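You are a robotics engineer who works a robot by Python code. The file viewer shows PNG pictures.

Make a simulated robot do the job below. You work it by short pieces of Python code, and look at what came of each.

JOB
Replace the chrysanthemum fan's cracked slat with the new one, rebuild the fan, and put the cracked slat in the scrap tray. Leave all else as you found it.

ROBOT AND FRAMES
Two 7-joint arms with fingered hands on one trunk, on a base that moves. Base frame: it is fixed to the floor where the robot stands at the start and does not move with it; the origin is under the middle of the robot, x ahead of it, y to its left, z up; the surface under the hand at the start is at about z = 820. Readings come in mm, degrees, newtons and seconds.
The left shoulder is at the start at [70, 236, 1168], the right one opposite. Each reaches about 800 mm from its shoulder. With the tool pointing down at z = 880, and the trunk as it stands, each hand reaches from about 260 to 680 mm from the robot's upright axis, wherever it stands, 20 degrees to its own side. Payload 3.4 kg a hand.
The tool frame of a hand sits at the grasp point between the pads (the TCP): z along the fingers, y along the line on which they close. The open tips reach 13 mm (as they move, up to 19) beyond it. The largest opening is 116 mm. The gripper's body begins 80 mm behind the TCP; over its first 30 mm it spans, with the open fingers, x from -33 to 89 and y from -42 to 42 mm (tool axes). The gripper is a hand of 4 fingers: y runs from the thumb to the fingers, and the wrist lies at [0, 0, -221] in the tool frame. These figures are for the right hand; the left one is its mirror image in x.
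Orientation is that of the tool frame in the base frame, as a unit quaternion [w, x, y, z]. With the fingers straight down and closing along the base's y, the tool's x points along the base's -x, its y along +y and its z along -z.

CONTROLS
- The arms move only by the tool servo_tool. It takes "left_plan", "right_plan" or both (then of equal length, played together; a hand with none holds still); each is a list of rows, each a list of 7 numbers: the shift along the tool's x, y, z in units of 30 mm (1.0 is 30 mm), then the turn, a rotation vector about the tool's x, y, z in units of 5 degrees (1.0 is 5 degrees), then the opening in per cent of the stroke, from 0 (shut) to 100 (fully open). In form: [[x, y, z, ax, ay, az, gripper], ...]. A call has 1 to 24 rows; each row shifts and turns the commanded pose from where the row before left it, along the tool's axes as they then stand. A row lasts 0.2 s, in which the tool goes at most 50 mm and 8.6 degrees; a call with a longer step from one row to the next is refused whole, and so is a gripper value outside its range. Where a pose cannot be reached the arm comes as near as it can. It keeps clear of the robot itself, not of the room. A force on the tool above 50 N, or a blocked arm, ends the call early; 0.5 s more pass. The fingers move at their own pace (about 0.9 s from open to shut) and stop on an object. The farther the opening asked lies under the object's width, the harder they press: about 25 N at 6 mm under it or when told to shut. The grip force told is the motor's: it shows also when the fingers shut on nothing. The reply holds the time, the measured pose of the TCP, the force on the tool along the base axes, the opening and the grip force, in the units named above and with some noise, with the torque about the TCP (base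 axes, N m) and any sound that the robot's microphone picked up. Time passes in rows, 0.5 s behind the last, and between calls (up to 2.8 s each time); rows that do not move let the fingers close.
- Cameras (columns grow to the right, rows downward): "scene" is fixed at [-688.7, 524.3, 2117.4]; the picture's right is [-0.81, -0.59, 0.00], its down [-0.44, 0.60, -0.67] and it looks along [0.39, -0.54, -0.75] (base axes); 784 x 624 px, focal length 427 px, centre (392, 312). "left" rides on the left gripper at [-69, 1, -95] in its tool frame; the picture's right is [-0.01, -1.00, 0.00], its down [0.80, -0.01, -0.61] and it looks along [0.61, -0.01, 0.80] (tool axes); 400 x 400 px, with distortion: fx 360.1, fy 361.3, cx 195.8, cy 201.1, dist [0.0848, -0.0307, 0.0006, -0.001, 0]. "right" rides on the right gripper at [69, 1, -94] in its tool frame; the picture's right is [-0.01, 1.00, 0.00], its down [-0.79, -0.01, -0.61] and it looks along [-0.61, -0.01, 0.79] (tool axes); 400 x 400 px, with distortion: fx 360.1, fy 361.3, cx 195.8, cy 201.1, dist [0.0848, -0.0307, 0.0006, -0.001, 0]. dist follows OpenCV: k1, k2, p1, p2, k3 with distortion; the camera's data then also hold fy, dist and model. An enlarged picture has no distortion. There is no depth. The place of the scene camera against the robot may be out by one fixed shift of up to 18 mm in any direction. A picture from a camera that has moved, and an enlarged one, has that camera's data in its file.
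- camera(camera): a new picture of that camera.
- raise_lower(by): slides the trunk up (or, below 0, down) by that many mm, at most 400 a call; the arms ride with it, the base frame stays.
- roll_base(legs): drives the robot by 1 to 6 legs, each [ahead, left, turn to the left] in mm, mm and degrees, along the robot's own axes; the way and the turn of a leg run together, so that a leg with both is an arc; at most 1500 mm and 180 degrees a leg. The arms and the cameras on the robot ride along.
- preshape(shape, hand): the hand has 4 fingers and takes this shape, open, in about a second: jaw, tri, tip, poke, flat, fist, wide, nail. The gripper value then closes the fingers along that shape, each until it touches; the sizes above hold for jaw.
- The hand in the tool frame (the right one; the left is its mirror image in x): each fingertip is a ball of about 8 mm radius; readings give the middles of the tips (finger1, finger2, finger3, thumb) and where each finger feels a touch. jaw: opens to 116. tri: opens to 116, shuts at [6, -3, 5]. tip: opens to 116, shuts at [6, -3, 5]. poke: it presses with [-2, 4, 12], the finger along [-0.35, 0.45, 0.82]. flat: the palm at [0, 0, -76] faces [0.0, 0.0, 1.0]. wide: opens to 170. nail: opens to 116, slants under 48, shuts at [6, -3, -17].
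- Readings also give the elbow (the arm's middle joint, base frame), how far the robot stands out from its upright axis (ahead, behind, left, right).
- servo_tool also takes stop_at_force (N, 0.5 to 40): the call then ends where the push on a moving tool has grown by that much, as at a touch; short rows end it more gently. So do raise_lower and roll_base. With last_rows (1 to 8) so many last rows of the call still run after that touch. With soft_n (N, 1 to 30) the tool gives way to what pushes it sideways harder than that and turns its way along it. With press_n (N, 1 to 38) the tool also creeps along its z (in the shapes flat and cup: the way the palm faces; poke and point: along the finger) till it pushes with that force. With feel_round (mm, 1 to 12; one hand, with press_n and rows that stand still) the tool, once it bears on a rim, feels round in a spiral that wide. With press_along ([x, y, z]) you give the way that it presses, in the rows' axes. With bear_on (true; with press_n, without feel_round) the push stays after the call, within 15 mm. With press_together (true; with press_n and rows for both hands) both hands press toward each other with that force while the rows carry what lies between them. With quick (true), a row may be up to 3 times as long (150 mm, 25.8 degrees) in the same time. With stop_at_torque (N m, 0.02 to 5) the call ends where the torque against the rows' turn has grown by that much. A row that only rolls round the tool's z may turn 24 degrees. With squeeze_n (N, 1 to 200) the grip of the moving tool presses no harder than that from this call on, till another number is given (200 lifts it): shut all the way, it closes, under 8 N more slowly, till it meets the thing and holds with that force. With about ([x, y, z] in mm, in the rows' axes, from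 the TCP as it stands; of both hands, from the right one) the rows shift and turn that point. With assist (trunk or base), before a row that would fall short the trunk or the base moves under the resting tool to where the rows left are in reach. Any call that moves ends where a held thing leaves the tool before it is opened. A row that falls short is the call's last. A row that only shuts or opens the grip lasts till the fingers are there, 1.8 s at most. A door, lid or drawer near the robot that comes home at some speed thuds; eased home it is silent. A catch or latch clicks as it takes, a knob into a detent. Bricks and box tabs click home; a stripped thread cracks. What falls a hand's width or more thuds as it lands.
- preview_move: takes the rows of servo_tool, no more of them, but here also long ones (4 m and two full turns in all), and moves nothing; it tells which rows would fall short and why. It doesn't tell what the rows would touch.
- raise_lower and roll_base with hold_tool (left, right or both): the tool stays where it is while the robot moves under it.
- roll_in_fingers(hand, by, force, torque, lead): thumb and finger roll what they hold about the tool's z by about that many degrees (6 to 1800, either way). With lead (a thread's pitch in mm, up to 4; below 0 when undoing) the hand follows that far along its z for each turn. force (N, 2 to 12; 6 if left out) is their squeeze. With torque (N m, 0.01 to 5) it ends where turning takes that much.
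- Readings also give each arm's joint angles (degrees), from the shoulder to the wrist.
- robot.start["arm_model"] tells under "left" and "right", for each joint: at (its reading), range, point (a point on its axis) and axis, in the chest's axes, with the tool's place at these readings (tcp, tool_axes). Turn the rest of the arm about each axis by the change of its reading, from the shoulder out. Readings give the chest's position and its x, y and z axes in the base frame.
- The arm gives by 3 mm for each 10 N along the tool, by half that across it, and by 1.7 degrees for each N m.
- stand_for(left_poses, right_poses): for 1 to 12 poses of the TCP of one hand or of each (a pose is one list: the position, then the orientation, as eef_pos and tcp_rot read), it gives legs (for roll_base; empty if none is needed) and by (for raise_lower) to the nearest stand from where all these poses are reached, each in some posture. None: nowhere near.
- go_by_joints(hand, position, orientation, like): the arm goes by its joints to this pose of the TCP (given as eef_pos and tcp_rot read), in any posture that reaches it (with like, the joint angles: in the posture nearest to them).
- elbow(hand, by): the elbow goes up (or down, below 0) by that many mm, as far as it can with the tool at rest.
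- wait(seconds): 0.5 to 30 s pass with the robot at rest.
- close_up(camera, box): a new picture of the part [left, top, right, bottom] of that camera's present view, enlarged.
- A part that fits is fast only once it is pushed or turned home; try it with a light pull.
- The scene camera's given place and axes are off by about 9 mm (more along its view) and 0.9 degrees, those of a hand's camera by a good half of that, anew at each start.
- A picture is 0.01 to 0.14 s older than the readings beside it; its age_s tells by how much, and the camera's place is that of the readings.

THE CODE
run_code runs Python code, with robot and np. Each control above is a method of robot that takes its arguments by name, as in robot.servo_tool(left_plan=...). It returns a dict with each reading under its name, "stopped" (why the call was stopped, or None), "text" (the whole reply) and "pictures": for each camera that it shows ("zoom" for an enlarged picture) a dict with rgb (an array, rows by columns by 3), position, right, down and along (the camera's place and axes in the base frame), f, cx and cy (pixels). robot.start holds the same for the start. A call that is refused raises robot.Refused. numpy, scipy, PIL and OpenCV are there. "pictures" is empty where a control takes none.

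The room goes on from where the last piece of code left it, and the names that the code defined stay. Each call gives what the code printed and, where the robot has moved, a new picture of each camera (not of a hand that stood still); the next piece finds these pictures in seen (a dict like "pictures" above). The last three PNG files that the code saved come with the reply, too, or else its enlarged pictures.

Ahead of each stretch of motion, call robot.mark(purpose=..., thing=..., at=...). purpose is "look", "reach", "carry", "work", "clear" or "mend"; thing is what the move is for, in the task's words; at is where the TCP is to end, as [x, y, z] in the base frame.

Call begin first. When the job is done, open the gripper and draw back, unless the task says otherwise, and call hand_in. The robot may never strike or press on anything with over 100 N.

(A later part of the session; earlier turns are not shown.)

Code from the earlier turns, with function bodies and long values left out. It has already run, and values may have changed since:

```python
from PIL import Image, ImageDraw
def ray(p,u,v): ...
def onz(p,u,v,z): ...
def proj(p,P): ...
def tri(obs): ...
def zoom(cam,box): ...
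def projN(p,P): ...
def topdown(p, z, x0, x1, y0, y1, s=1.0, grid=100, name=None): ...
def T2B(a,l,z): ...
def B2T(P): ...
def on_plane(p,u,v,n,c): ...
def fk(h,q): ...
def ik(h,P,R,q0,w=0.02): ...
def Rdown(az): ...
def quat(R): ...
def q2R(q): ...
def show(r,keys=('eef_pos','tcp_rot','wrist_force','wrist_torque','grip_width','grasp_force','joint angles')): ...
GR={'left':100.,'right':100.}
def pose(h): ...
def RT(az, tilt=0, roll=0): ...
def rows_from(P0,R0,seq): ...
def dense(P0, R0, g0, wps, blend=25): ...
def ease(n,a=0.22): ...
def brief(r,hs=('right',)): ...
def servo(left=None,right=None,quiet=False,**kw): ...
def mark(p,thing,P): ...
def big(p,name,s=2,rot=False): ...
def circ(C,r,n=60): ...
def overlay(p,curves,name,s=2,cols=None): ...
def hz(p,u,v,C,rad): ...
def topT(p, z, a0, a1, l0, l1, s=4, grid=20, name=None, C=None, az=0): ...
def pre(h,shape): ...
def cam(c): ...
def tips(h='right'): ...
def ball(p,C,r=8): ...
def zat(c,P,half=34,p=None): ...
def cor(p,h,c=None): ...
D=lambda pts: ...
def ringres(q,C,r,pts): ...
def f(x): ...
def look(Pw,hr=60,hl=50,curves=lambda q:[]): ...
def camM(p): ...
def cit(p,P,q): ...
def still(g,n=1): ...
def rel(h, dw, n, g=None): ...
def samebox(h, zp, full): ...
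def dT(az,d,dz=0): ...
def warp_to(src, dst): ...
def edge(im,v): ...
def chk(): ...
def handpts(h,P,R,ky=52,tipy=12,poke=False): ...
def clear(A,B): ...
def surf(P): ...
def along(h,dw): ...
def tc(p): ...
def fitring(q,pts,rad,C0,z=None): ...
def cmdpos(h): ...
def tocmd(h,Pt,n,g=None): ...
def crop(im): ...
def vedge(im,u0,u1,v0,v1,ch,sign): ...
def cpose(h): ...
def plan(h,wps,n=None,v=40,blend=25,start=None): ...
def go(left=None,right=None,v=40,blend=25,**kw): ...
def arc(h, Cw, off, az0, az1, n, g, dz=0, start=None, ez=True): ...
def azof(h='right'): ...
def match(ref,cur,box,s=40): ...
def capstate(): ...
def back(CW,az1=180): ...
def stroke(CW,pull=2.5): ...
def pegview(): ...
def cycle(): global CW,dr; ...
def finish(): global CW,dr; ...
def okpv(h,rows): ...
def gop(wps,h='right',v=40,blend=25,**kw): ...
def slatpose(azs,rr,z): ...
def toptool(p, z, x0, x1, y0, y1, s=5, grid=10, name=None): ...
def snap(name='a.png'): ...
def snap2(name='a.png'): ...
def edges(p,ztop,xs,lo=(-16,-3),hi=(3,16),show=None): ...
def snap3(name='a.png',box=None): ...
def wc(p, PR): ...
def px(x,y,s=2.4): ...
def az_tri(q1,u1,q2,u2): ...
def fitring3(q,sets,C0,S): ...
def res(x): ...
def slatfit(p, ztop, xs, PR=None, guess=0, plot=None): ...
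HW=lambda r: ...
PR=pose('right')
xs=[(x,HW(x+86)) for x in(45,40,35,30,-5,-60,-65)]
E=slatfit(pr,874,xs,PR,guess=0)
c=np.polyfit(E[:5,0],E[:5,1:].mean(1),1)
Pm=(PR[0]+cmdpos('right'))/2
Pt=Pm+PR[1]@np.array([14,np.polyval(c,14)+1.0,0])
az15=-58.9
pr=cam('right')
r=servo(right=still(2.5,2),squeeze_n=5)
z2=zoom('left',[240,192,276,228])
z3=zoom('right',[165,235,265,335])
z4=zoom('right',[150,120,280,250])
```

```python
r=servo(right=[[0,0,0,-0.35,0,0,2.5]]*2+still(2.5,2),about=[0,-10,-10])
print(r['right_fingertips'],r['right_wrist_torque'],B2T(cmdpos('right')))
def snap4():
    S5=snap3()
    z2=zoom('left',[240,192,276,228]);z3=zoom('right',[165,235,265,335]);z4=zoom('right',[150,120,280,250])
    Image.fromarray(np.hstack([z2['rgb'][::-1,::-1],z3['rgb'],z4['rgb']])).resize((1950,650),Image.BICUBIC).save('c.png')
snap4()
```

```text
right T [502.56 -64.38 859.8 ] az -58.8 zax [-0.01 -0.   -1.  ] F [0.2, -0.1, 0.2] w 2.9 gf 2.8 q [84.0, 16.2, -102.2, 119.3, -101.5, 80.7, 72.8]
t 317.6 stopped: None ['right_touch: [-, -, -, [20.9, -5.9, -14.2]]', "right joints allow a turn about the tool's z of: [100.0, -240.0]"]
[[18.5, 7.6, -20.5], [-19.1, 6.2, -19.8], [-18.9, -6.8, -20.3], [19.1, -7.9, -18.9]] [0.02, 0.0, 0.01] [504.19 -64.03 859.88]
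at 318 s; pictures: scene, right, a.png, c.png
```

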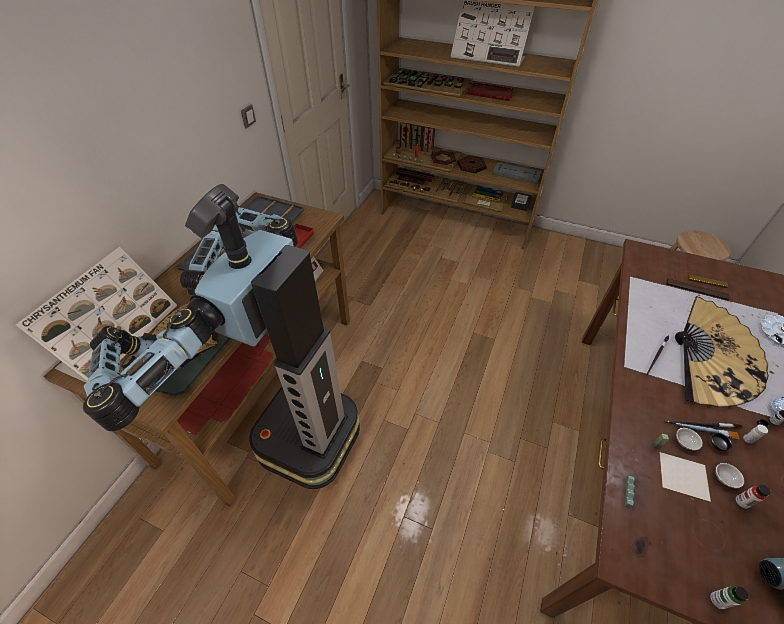

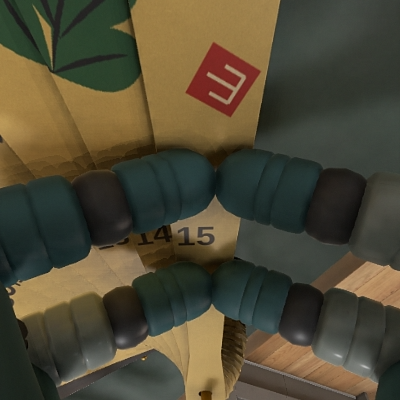

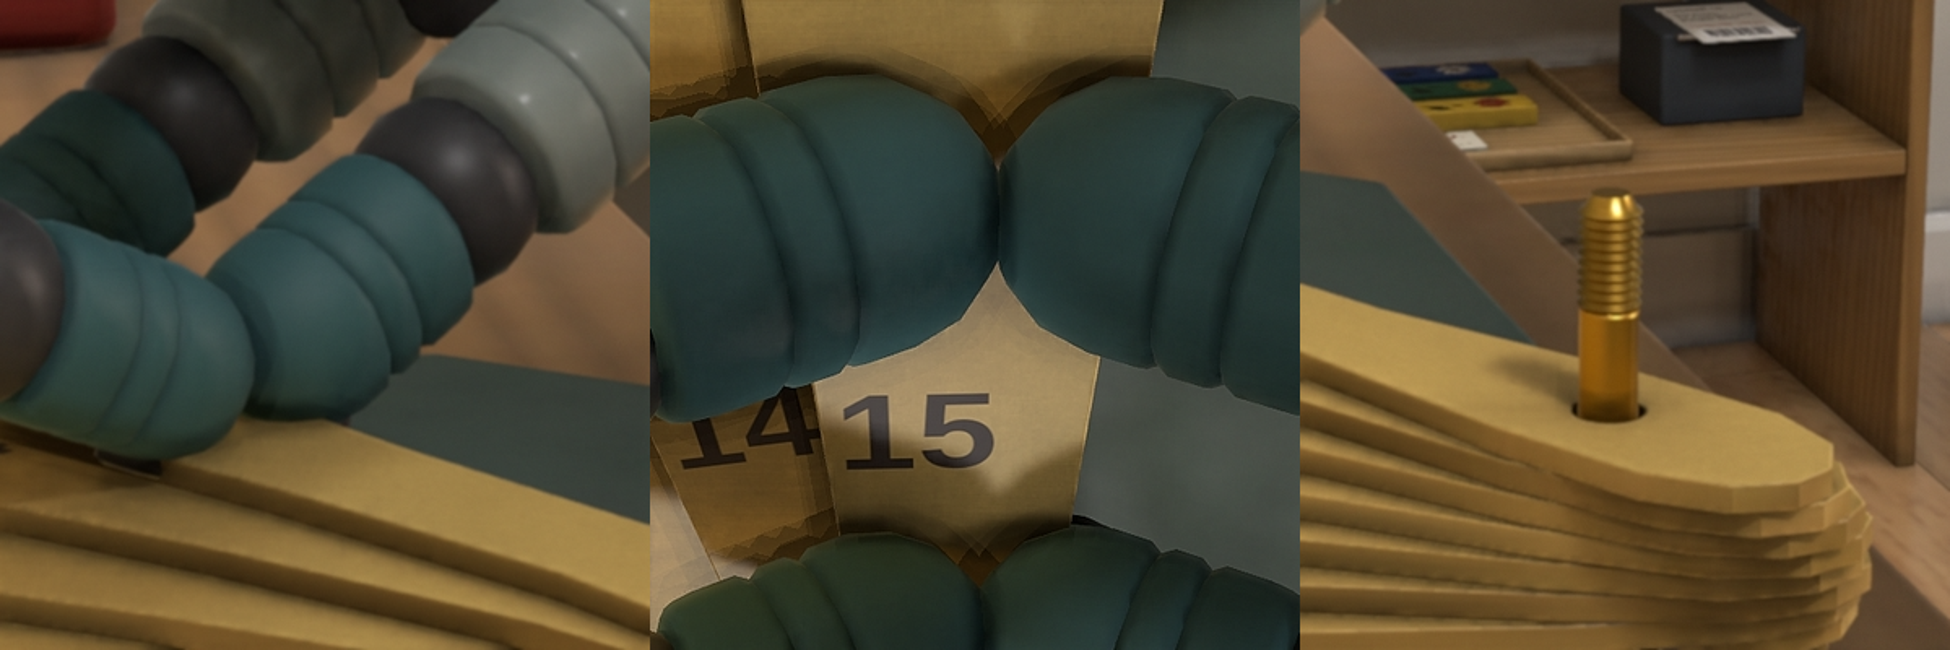

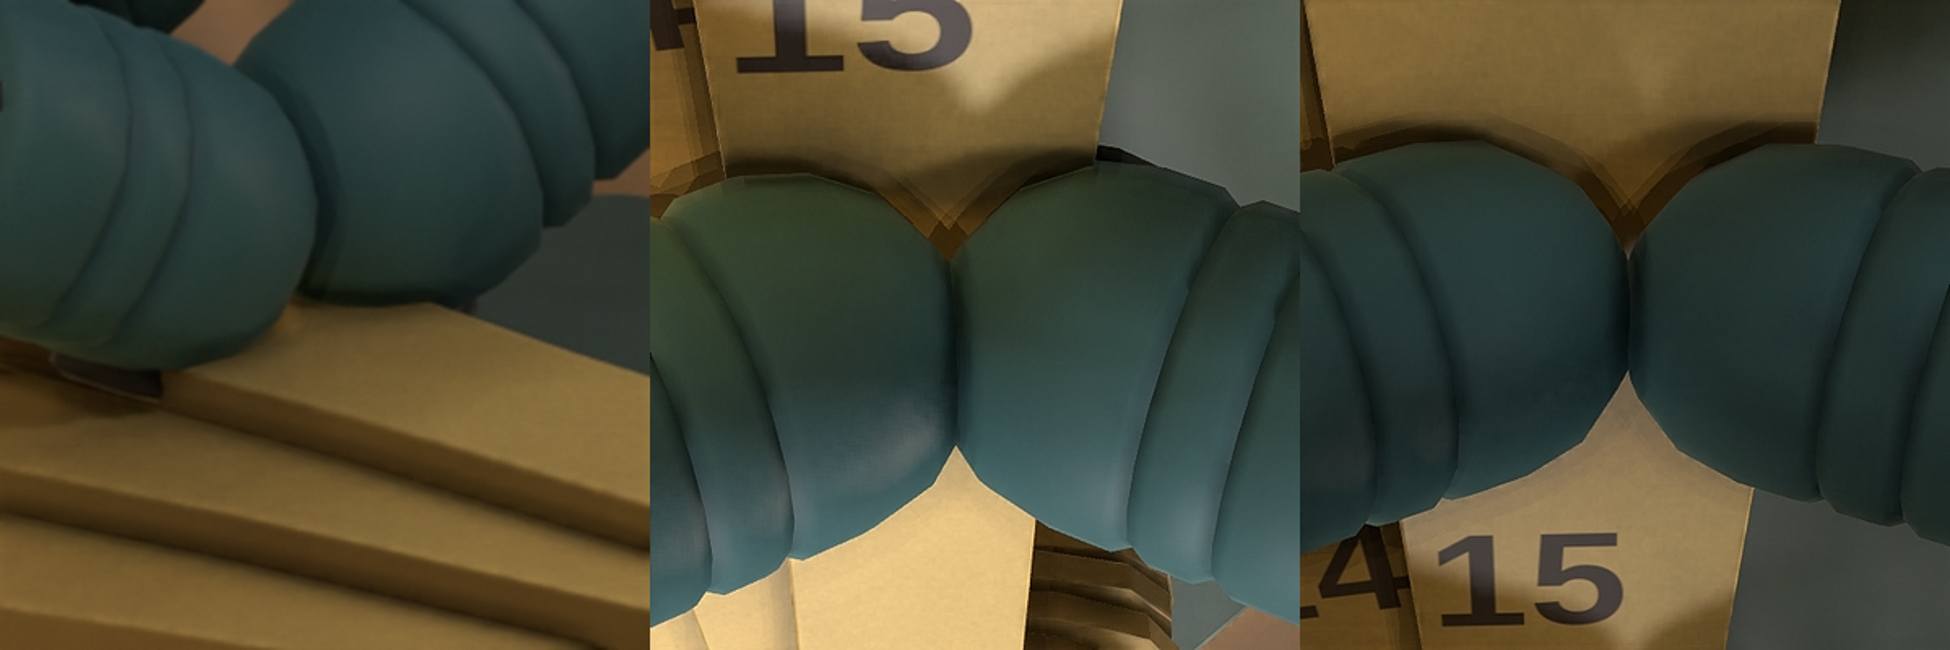

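```python
mark('carry','slat 15',cmdpos('right')+[0,0,30])
r=servo(right=rel('right',[0,0,10],2))
print(r['right_fingertips'],r['right_wrist_torque'])
LM=[222,200,282,260];S6=snap3()
pr=cam('right');toptool(pr,-13,-110,50,-40,40,s=6,grid=10,name='c.png')
```

```text
right T [503.44 -63.65 868.8 ] az -58.8 zax [-0.01 -0.   -1.  ] F [-0.2, -1.5, -0.5] w 2.9 gf 0.2 q [84.9, 16.5, -101.1, 120.1, -100.3, 81.6, 73.0]
t 318.6 stopped: None ['right_touch: [-, -, [-16.3, -11.0, -10.8], [17.9, -11.6, -12.0]]', "right joints allow a turn about the tool's z of: [100.0, -240.0]"]
[[19.0, 9.9, -18.1], [-18.7, 8.8, -18.0], [-18.7, -9.1, -18.3], [18.9, -9.3, -17.8]] [-0.01, 0.04, 0.0]
at 319 s; pictures: scene, right, a.png, c.png
```

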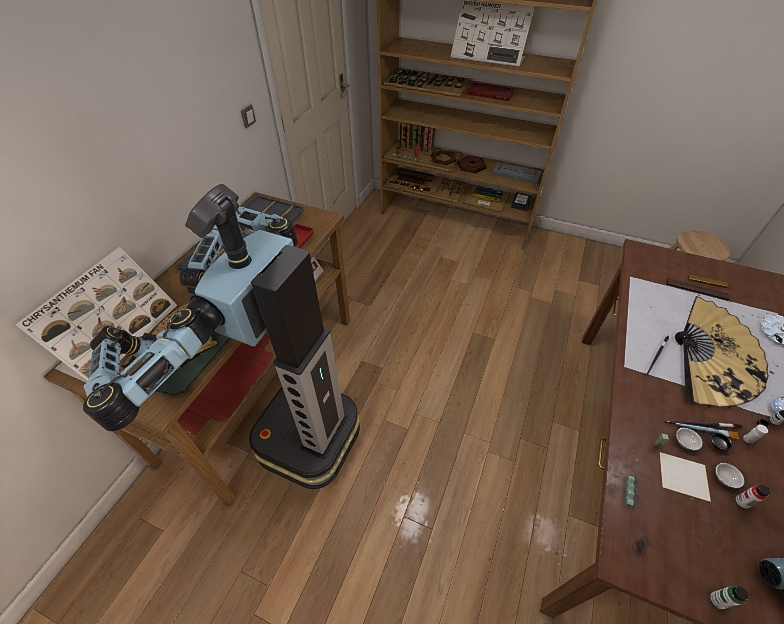

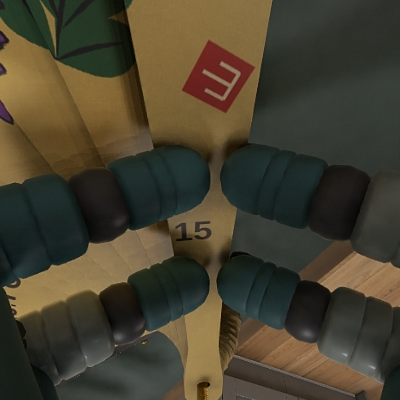

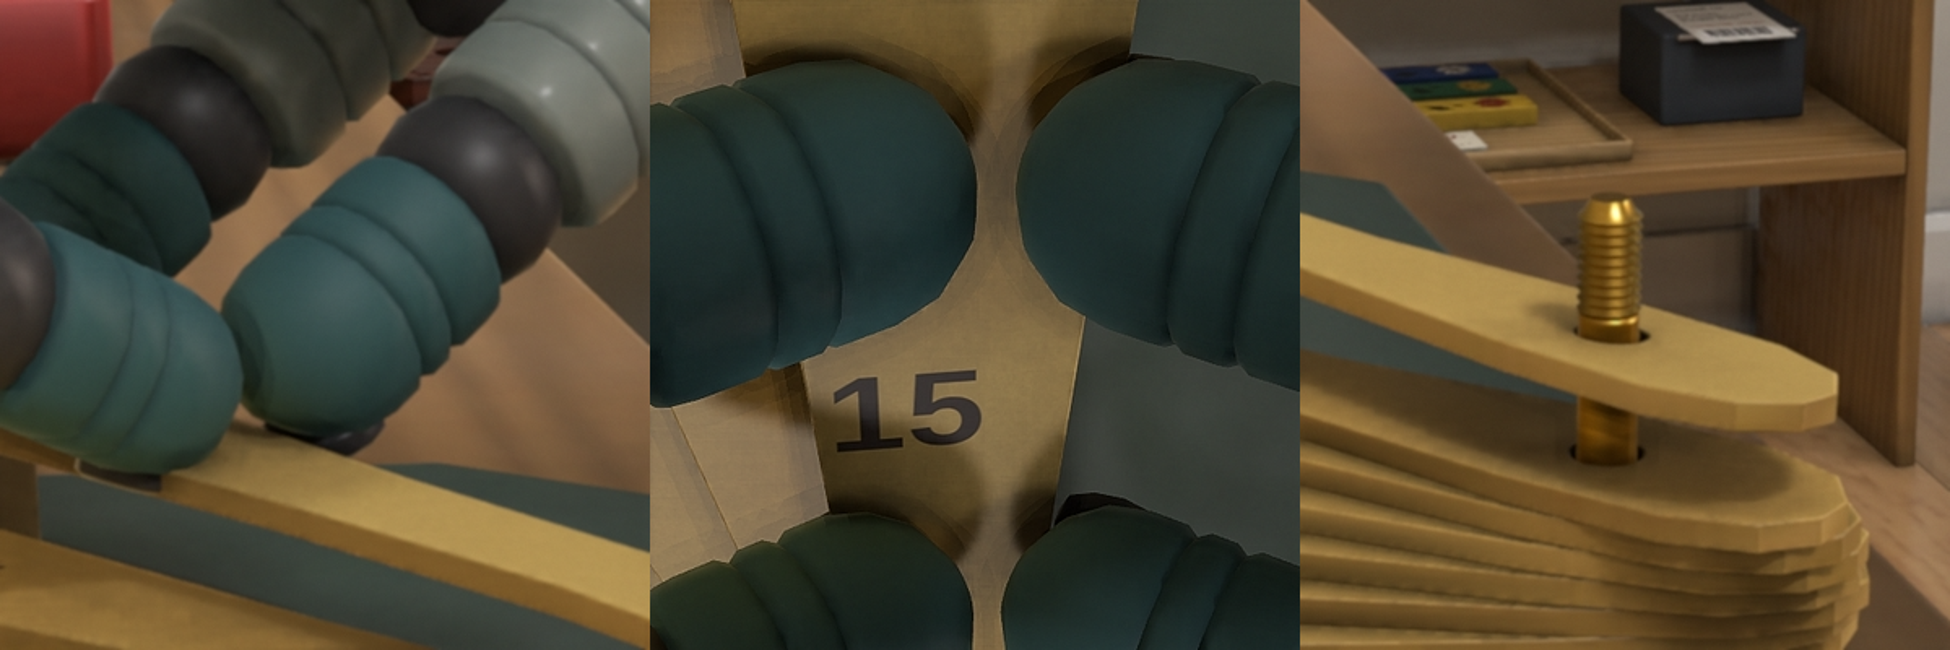

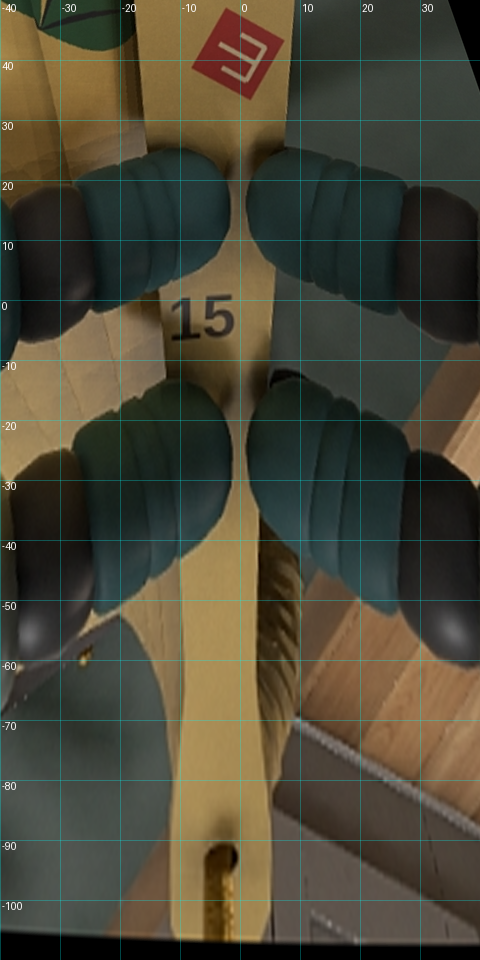

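```python
r=servo(right=rel('right',[0,0,20],3))
S7=snap3('b.png')
def trayplace(l,z=832,a=738): return T2B(a,l,z)
L15=-366
if not r['stopped']:
    Pc=cmdpos('right');mark('carry','slat 15',trayplace(L15,824))
    r=gop([(Pc+[0,0,16],RT(-58.8),2.5),(T2B(650,-250,903),RT(-28),2.5),(trayplace(L15,850),RT(0),2.5),(trayplace(L15,838),RT(0),2.5)],v=28,blend=30)
print(r['right_fingertips'])
pr=cam('right');toptool(pr,-13,-110,50,-60,40,s=6,grid=10,name='c.png')
```

```text
right T [504.66 -64.13 890.8 ] az -58.8 zax [-0.01 -0.   -1.  ] F [0.5, -0.1, -0.9] w 2.9 gf 0.5 q [86.6, 17.0, -98.5, 121.0, -97.4, 83.5, 73.0]
t 319.6 stopped: None ['right_touch: [-, -, [-16.2, -11.2, -10.7], [17.8, -10.8, -12.3]]', "right joints allow a turn about the tool's z of: [100.0, -240.0]"]
right T [ 738.3 -367.1  840.4] az -0.3 zax [ 0. -0. -1.] F [0.1, 0.8, -0.6] w 2.9 gf 0.5 q [84.3, 50.3, -100.5, 83.5, -92.2, 74.6, -56.3]
t 324.5 stopped: None ['right_touch: [-, -, [-16.2, -11.5, -10.4], [18.1, -10.9, -11.6]]', "right joints allow a turn about the tool's z of: [230.0, -110.0]"]
[[19.0, 9.9, -18.1], [-18.7, 8.8, -18.0], [-18.7, -9.1, -18.3], [19.0, -8.6, -16.8]]
at 325 s; pictures: scene, right, b.png, c.png
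```

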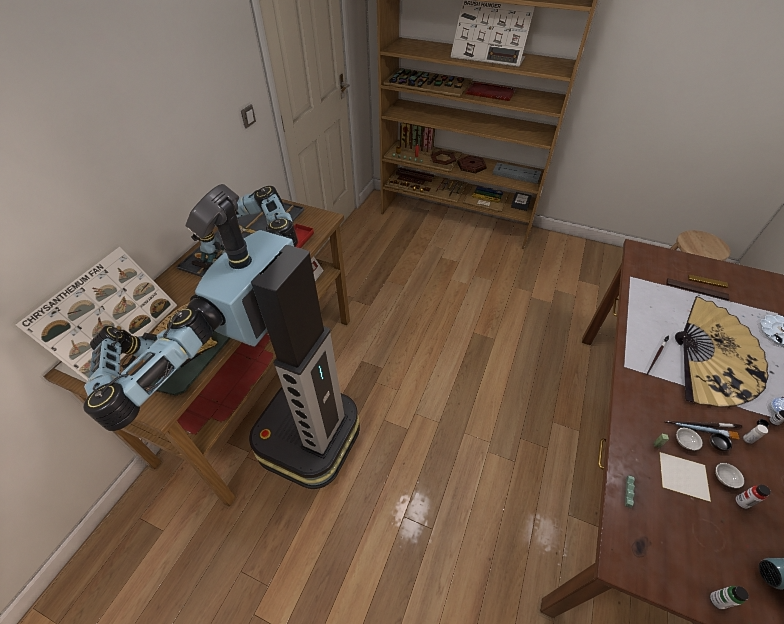

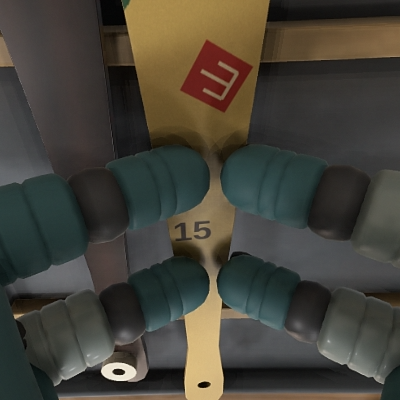

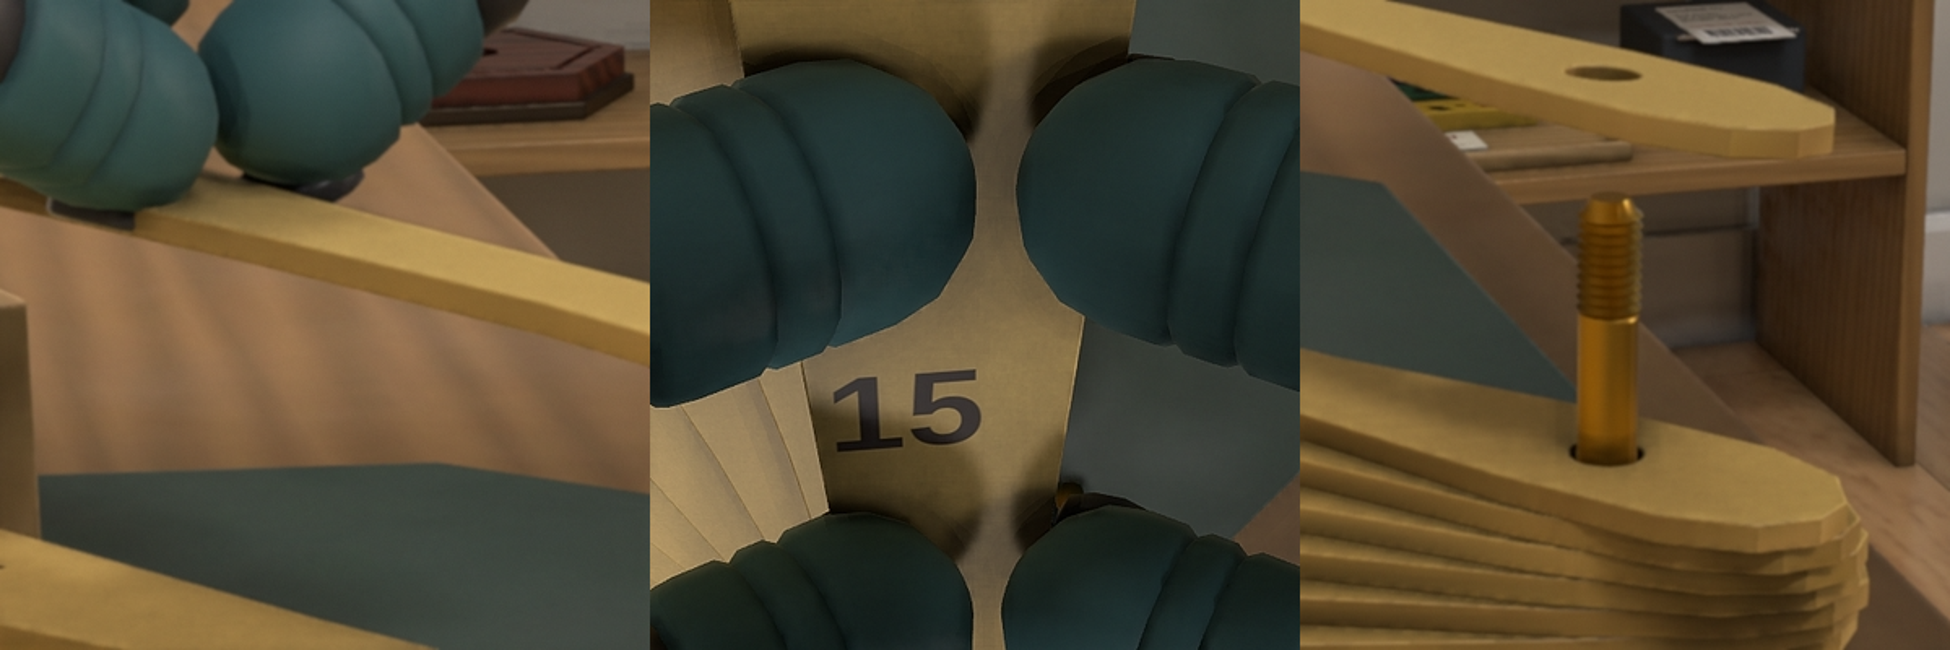

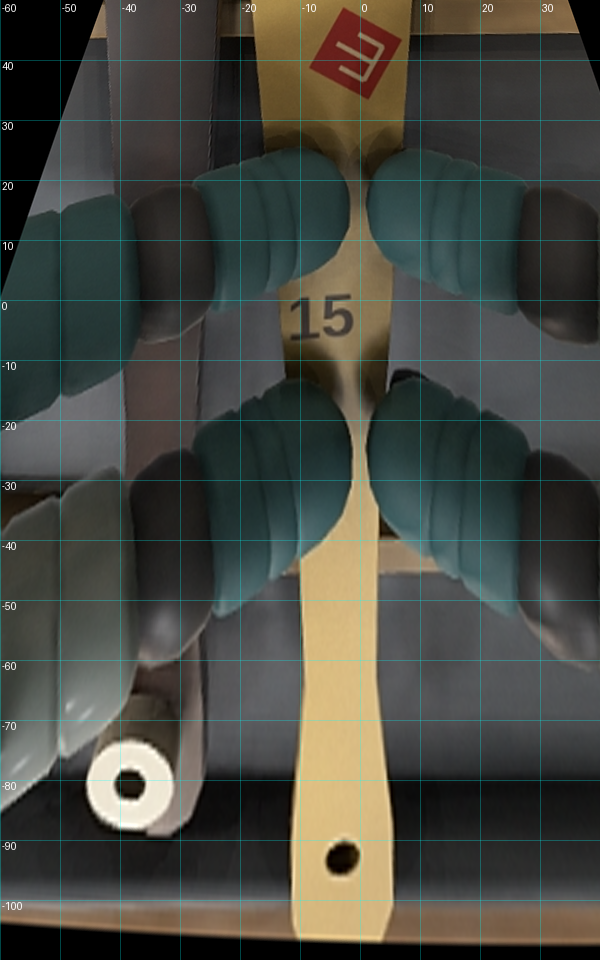

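```python
Pt=trayplace(-375,822.7)
mark('carry','slat 15',Pt)
r=servo(right=plan('right',[(trayplace(-375,833),RT(0),2.5),(Pt,RT(0),2.5)],v=6,blend=4))
p1=cam('right')
mark('clear','slat 15',Pt)
r=servo(right=[[0,0,0,0,0,0,float(g)] for g in np.arange(5.3,31,2.8)])
print(r['right_fingertips'])
p2=cam('right');P2=pose('right')
Image.fromarray(np.hstack([np.array(big(p1,None,2.4)),np.array(big(p2,None,2.4))])).save('a.png')
```

```text
right T [ 737.98 -376.35  825.  ] az 0.4 zax [ 0. -0. -1.] F [-0.3, 0.0, 0.9] w 2.9 gf 0.8 q [82.5, 50.2, -100.9, 81.4, -92.5, 72.8, -58.6]
t 325.8 stopped: None ['right_touch: [[19.7, 7.6, -9.9], [-17.1, 5.1, -10.9], [-16.8, -10.1, -12.1], [19.7, -12.6, -10.3]]', "right joints allow a turn about the tool's z of: [230.0, -110.0]"]
right T [ 736.45 -375.39  825.1 ] az 0.4 zax [-0.01 -0.   -1.  ] F [-0.8, -0.9, 4.2] w 36.3 gf 0.1 q [82.5, 50.0, -100.8, 81.2, -92.3, 73.0, -58.8]
t 328.6 stopped: None ['right_touch: [-, -, [-17.7, -24.1, -12.5], [16.2, -30.6, -10.3]]', "right joints allow a turn about the tool's z of: [230.0, -110.0]"]
[[19.5, 24.4, -17.3], [-19.7, 24.6, -17.0], [-19.4, -23.8, -17.6], [18.7, -25.3, -16.9]]
at 329 s; pictures: scene, right, a.png
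```

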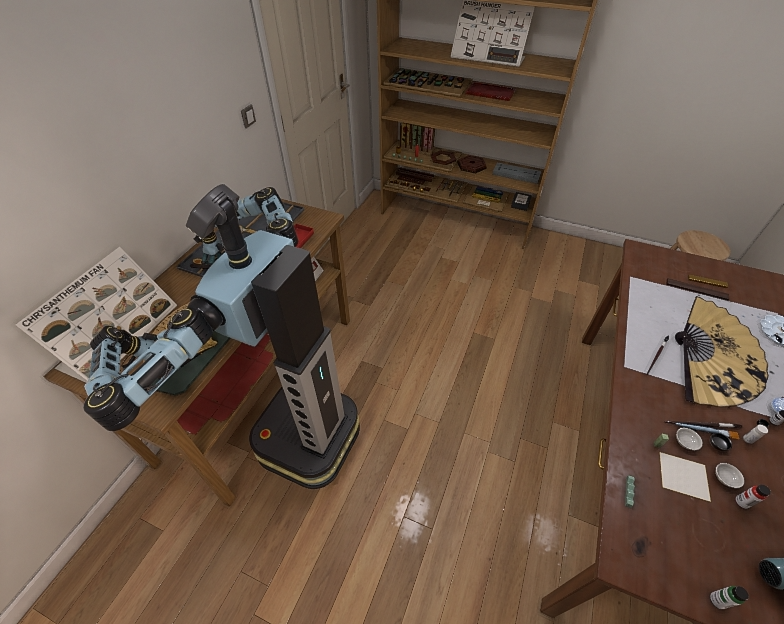

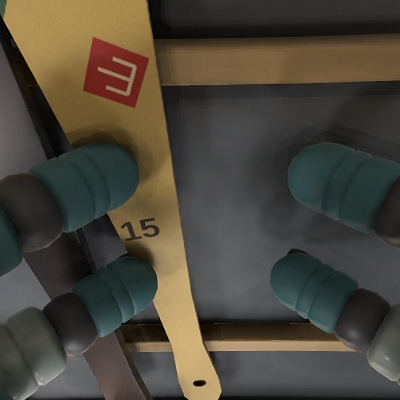

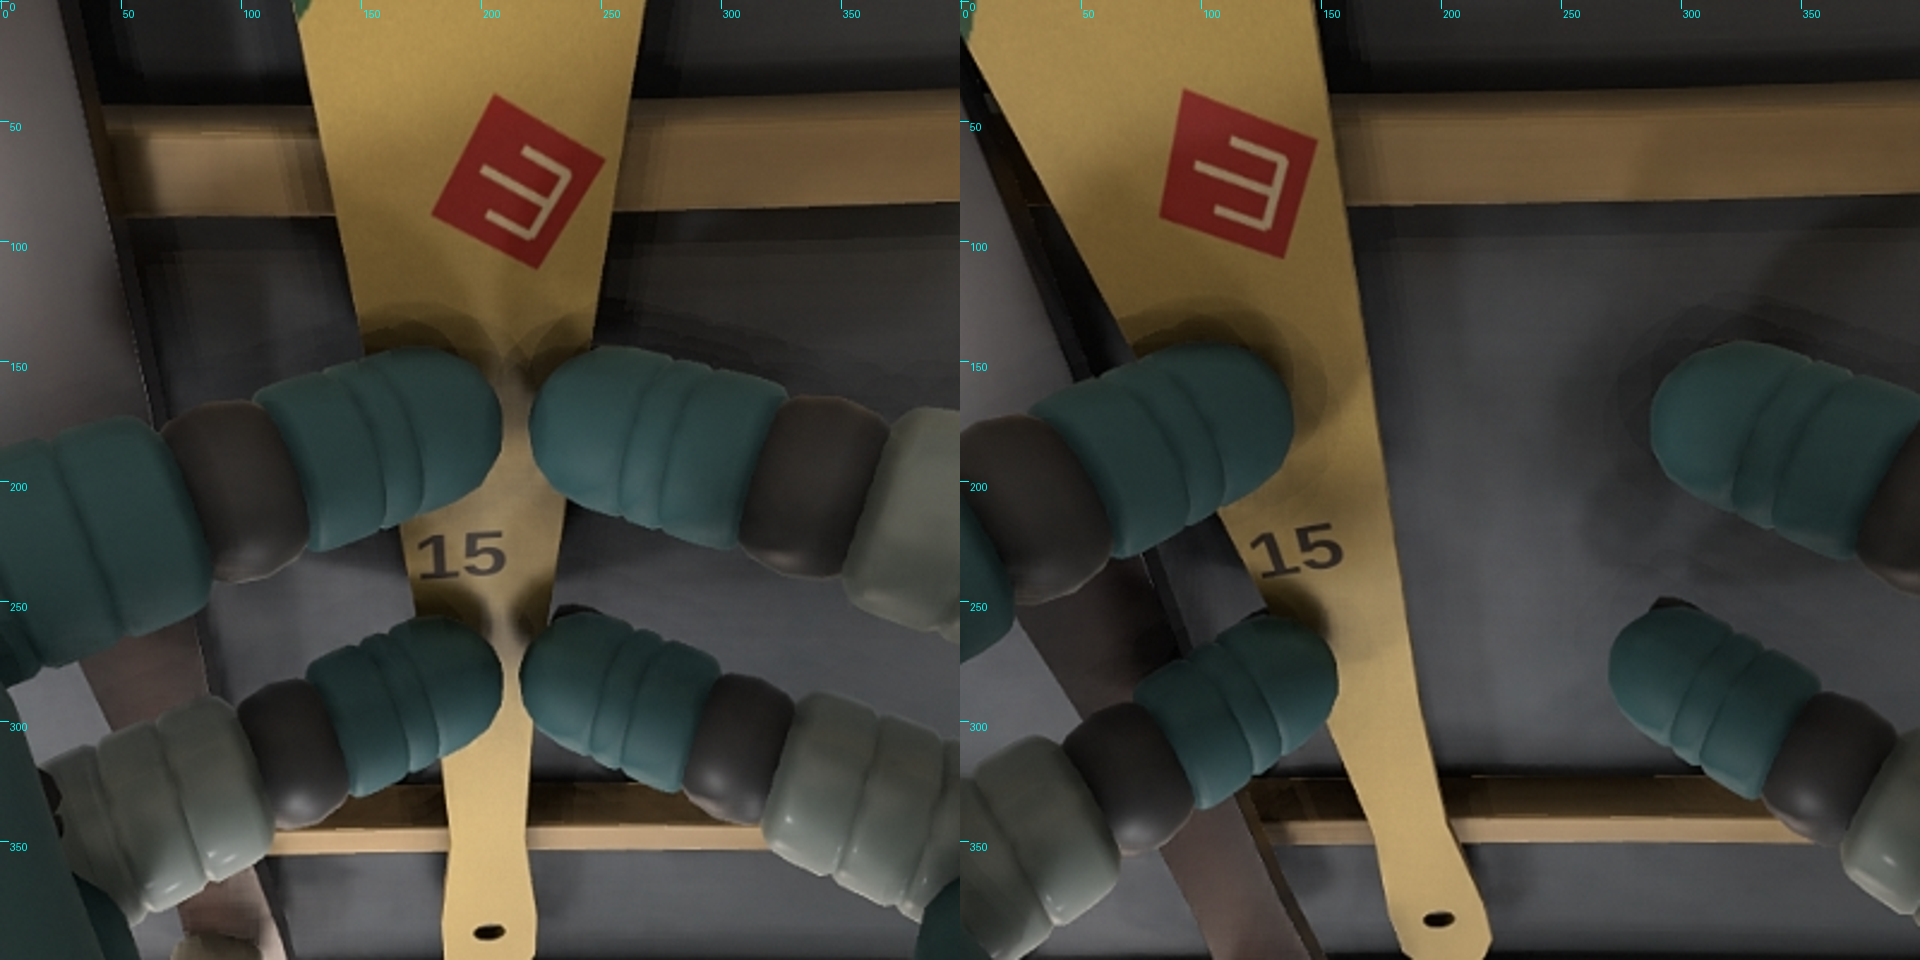

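```python
ps=cam('scene');u,v=proj(ps,T2B(740,-340,840));z=zoom('scene',[u-45,v-36,u+45,v+36]);Image.fromarray(z['rgb']).save('b.png')
pr=cam('right');P2=pose('right')
toptool(pr,P2[0][2]-837.5,-110,55,-70,30,s=6,grid=10,name='c.png')
zs=[zoom('right',[0,0,130,130]),zoom('right',[70,290,180,400])]
Image.fromarray(np.hstack([z['rgb'] for z in zs])).resize((1600,800),Image.BICUBIC).save('a.png')
```

```text
at 329 s; pictures: b.png, c.png, a.png
```

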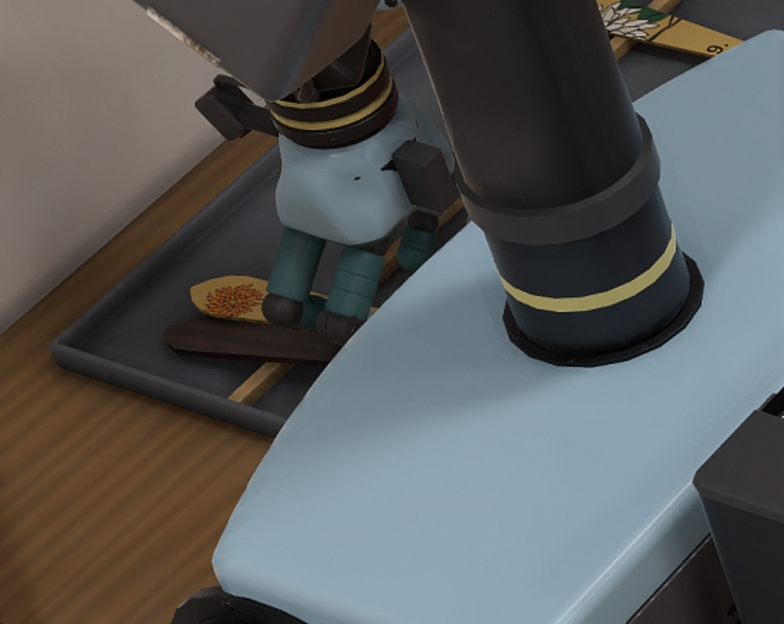

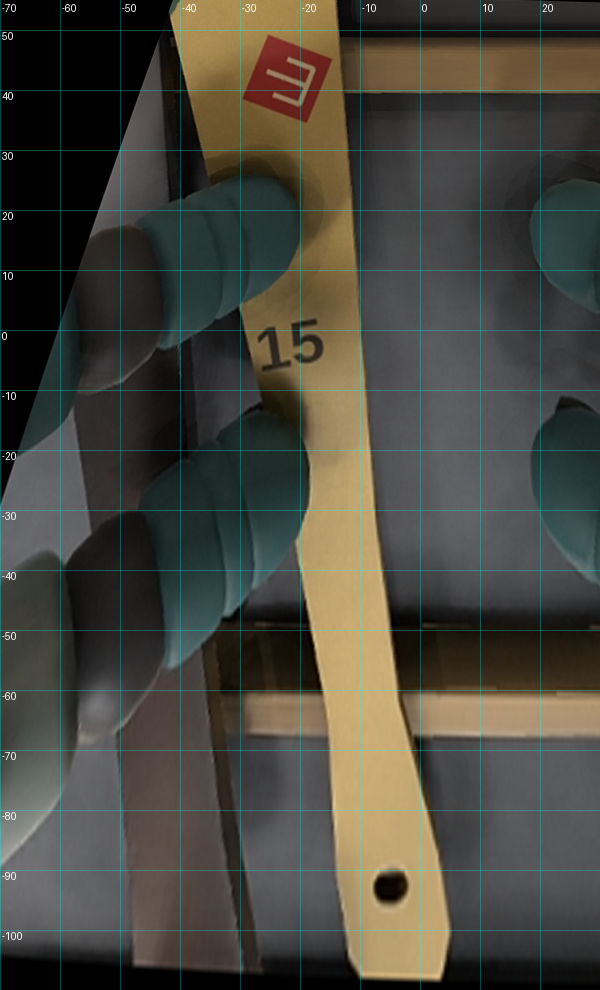

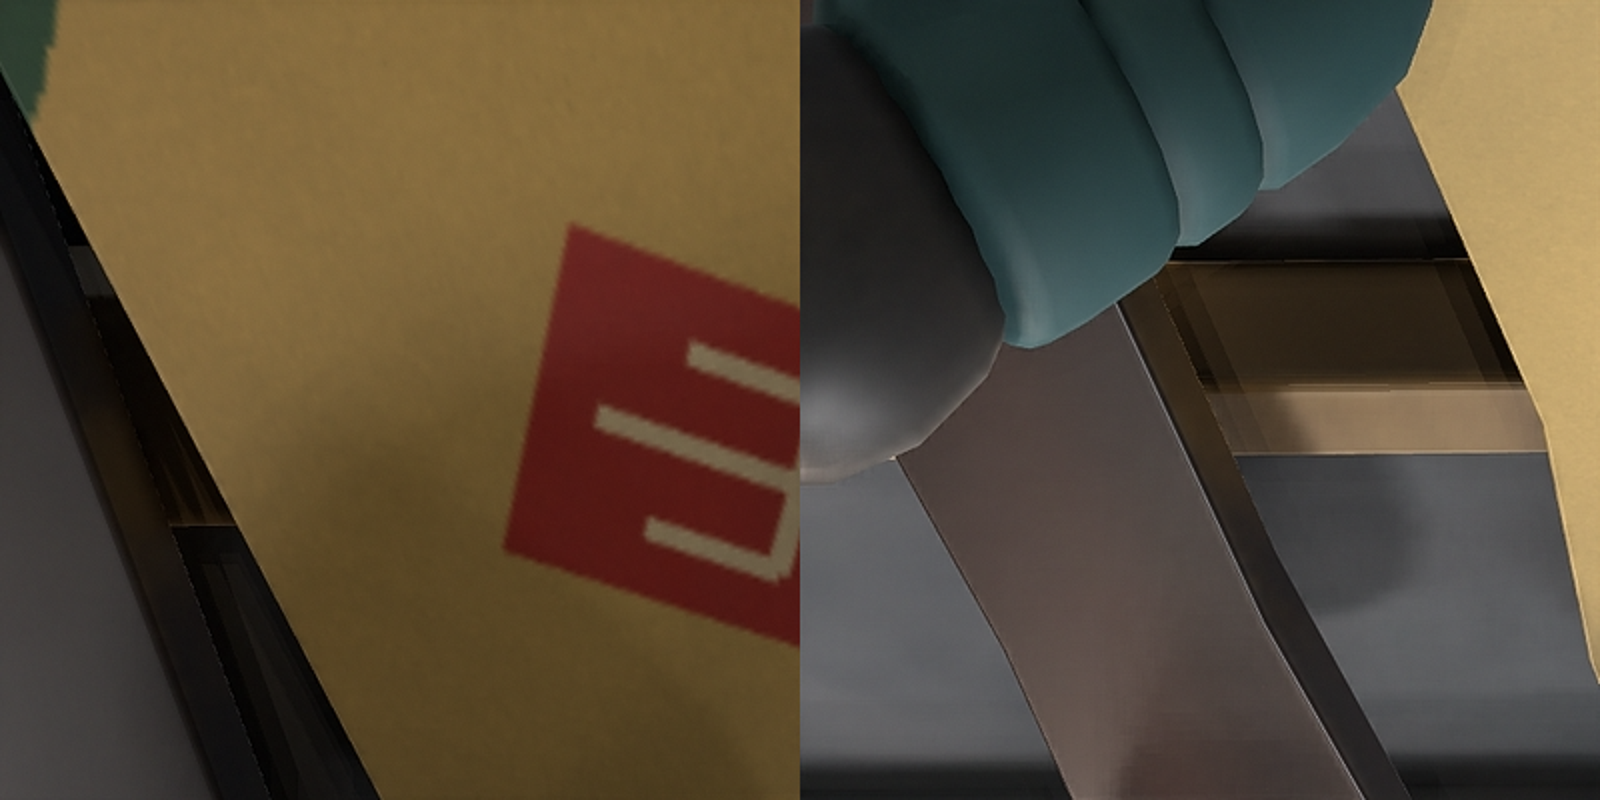

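```python
def about(Cw,off,R): return (Cw-R@np.array(off,float),R)
Pc,R=cpose('right');print(B2T(Pc));g=GR['right']
th=np.array([19,-25.3,-17.]);C0=Pc+R@th
C1=T2B(B2T(C0)[0],-368.5,C0[2])
R1=RT(-8.6)
mark('mend','slat 15',about(C1,th,R1)[0])
w=[(Pc+[0,0,5.5],R,g),(about(C1+[0,0,5.5],th,R1)[0],R1,g),(about(C1+[0,0,-0.5],th,R1)[0],R1,g)]
r=servo(right=plan('right',w,v=5,blend=3))
print(r['right_fingertips'])
pr=cam('right');P2=pose('right')
toptool(pr,P2[0][2]-837,-110,55,-70,30,s=6,grid=10,name='c.png')
```

```text
[ 738.08 -375.06  822.05]
right T [ 734.65 -390.77  822.6 ] az -8.8 zax [ 0.01  0.   -1.  ] F [0.6, 1.5, 3.6] w 33.2 gf 0.1 q [82.0, 52.6, -100.5, 82.2, -92.8, 72.3, -51.3]
t 332.3 stopped: None ['right_touch: [-, -, -, [17.6, -26.9, -13.1]]', "right joints allow a turn about the tool's z of: [220.0, -120.0]"]
[[19.5, 24.4, -17.3], [-19.7, 24.6, -17.0], [-19.4, -25.7, -16.9], [19.1, -23.5, -18.2]]
at 332 s; pictures: scene, right, c.png
```

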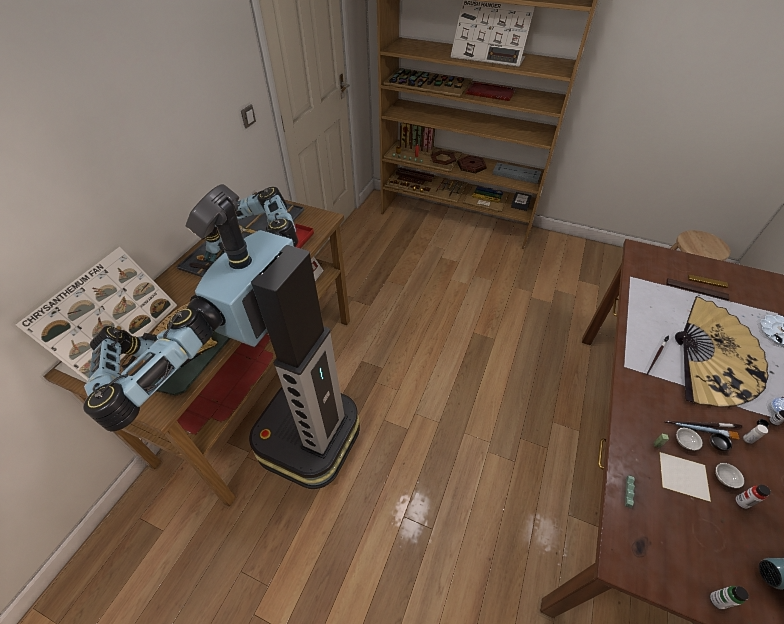

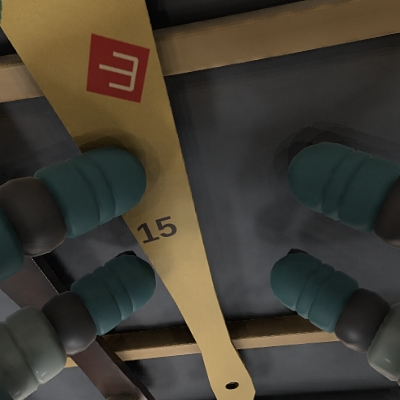

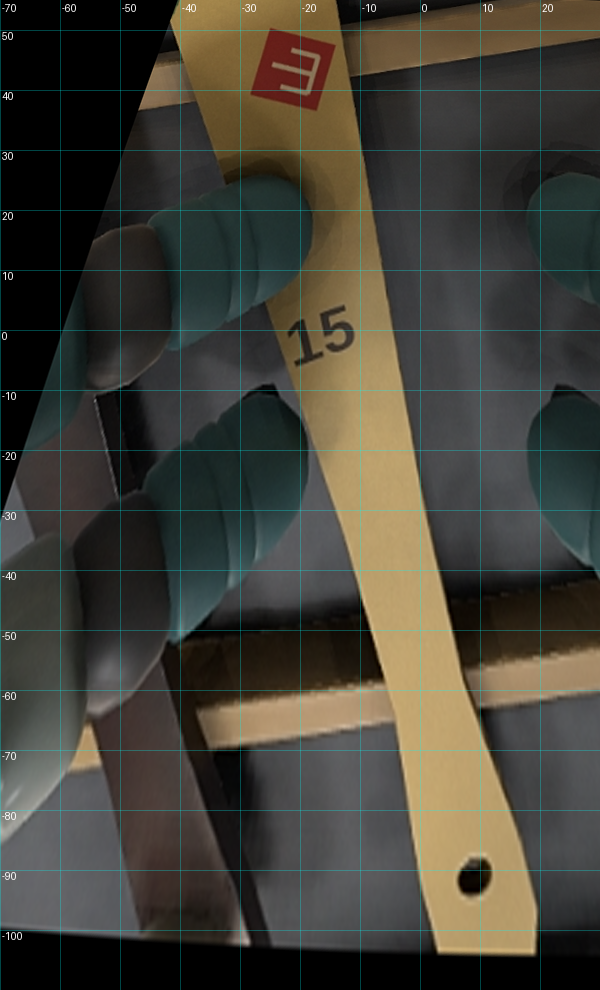

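```python
Pc,R=cpose('right');g=GR['right'];th=np.array([19,-25,-17.]);C0=Pc+R@th
w=[(*about(C0,th,RT(-8,-9)),g),(*about(C0,th,RT(6,-10)),g),(*about(C0,th,RT(6,-5.5)),g)]
mark('mend','slat 15',w[-1][0])
r=servo(right=plan('right',w,v=6,blend=2))
print(r['right_fingertips'])
p1=cam('right')
Pc,R=cpose('right');nl=np.array([-19,-22.5,-8.5]);C0=Pc+R@nl
w=[(*about(C0,nl,RT(a_,-5.5)),g) for a_ in(10,14,18,22,25)]
r=servo(right=plan('right',w,n=9,blend=1))
print(r['right_fingertips'])
p2=cam('right');P2=pose('right')
Image.fromarray(np.hstack([np.array(big(p1,None,2.4)),np.array(big(p2,None,2.4))])).save('a.png')
```

```text
right T [ 738.35 -396.21  825.8 ] az 5.8 zax [-0.09 -0.03 -0.99] F [0.3, 0.5, 1.0] w 35.1 gf 0.0 q [82.4, 47.1, -101.2, 72.4, -88.2, 77.7, -71.0]
t 339.1 stopped: None ['right_touch: [-, -, -, [20.6, -26.3, -11.9]]', "right joints allow a turn about the tool's z of: [240.0, -100.0]"]
[[19.5, 24.4, -17.3], [-19.7, 24.6, -17.0], [-19.4, -25.7, -16.9], [17.8, -24.8, -16.8]]
right T [ 744.14 -388.18  824.5 ] az 24.9 zax [-0.07 -0.06 -1.  ] F [-1.8, -1.3, 1.5] w 35.2 gf 0.0 q [82.4, 45.2, -101.3, 72.2, -90.2, 77.8, -87.7]
t 341.2 stopped: None ['right_touch: [[22.5, 27.5, -10.7], -, -, -]', "right joints allow a turn about the tool's z of: [260.0, -80.0]"]
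[[19.5, 24.4, -17.3], [-19.7, 24.6, -17.0], [-19.4, -25.7, -16.9], [17.8, -24.8, -16.8]]
at 341 s; pictures: scene, right, a.png
```

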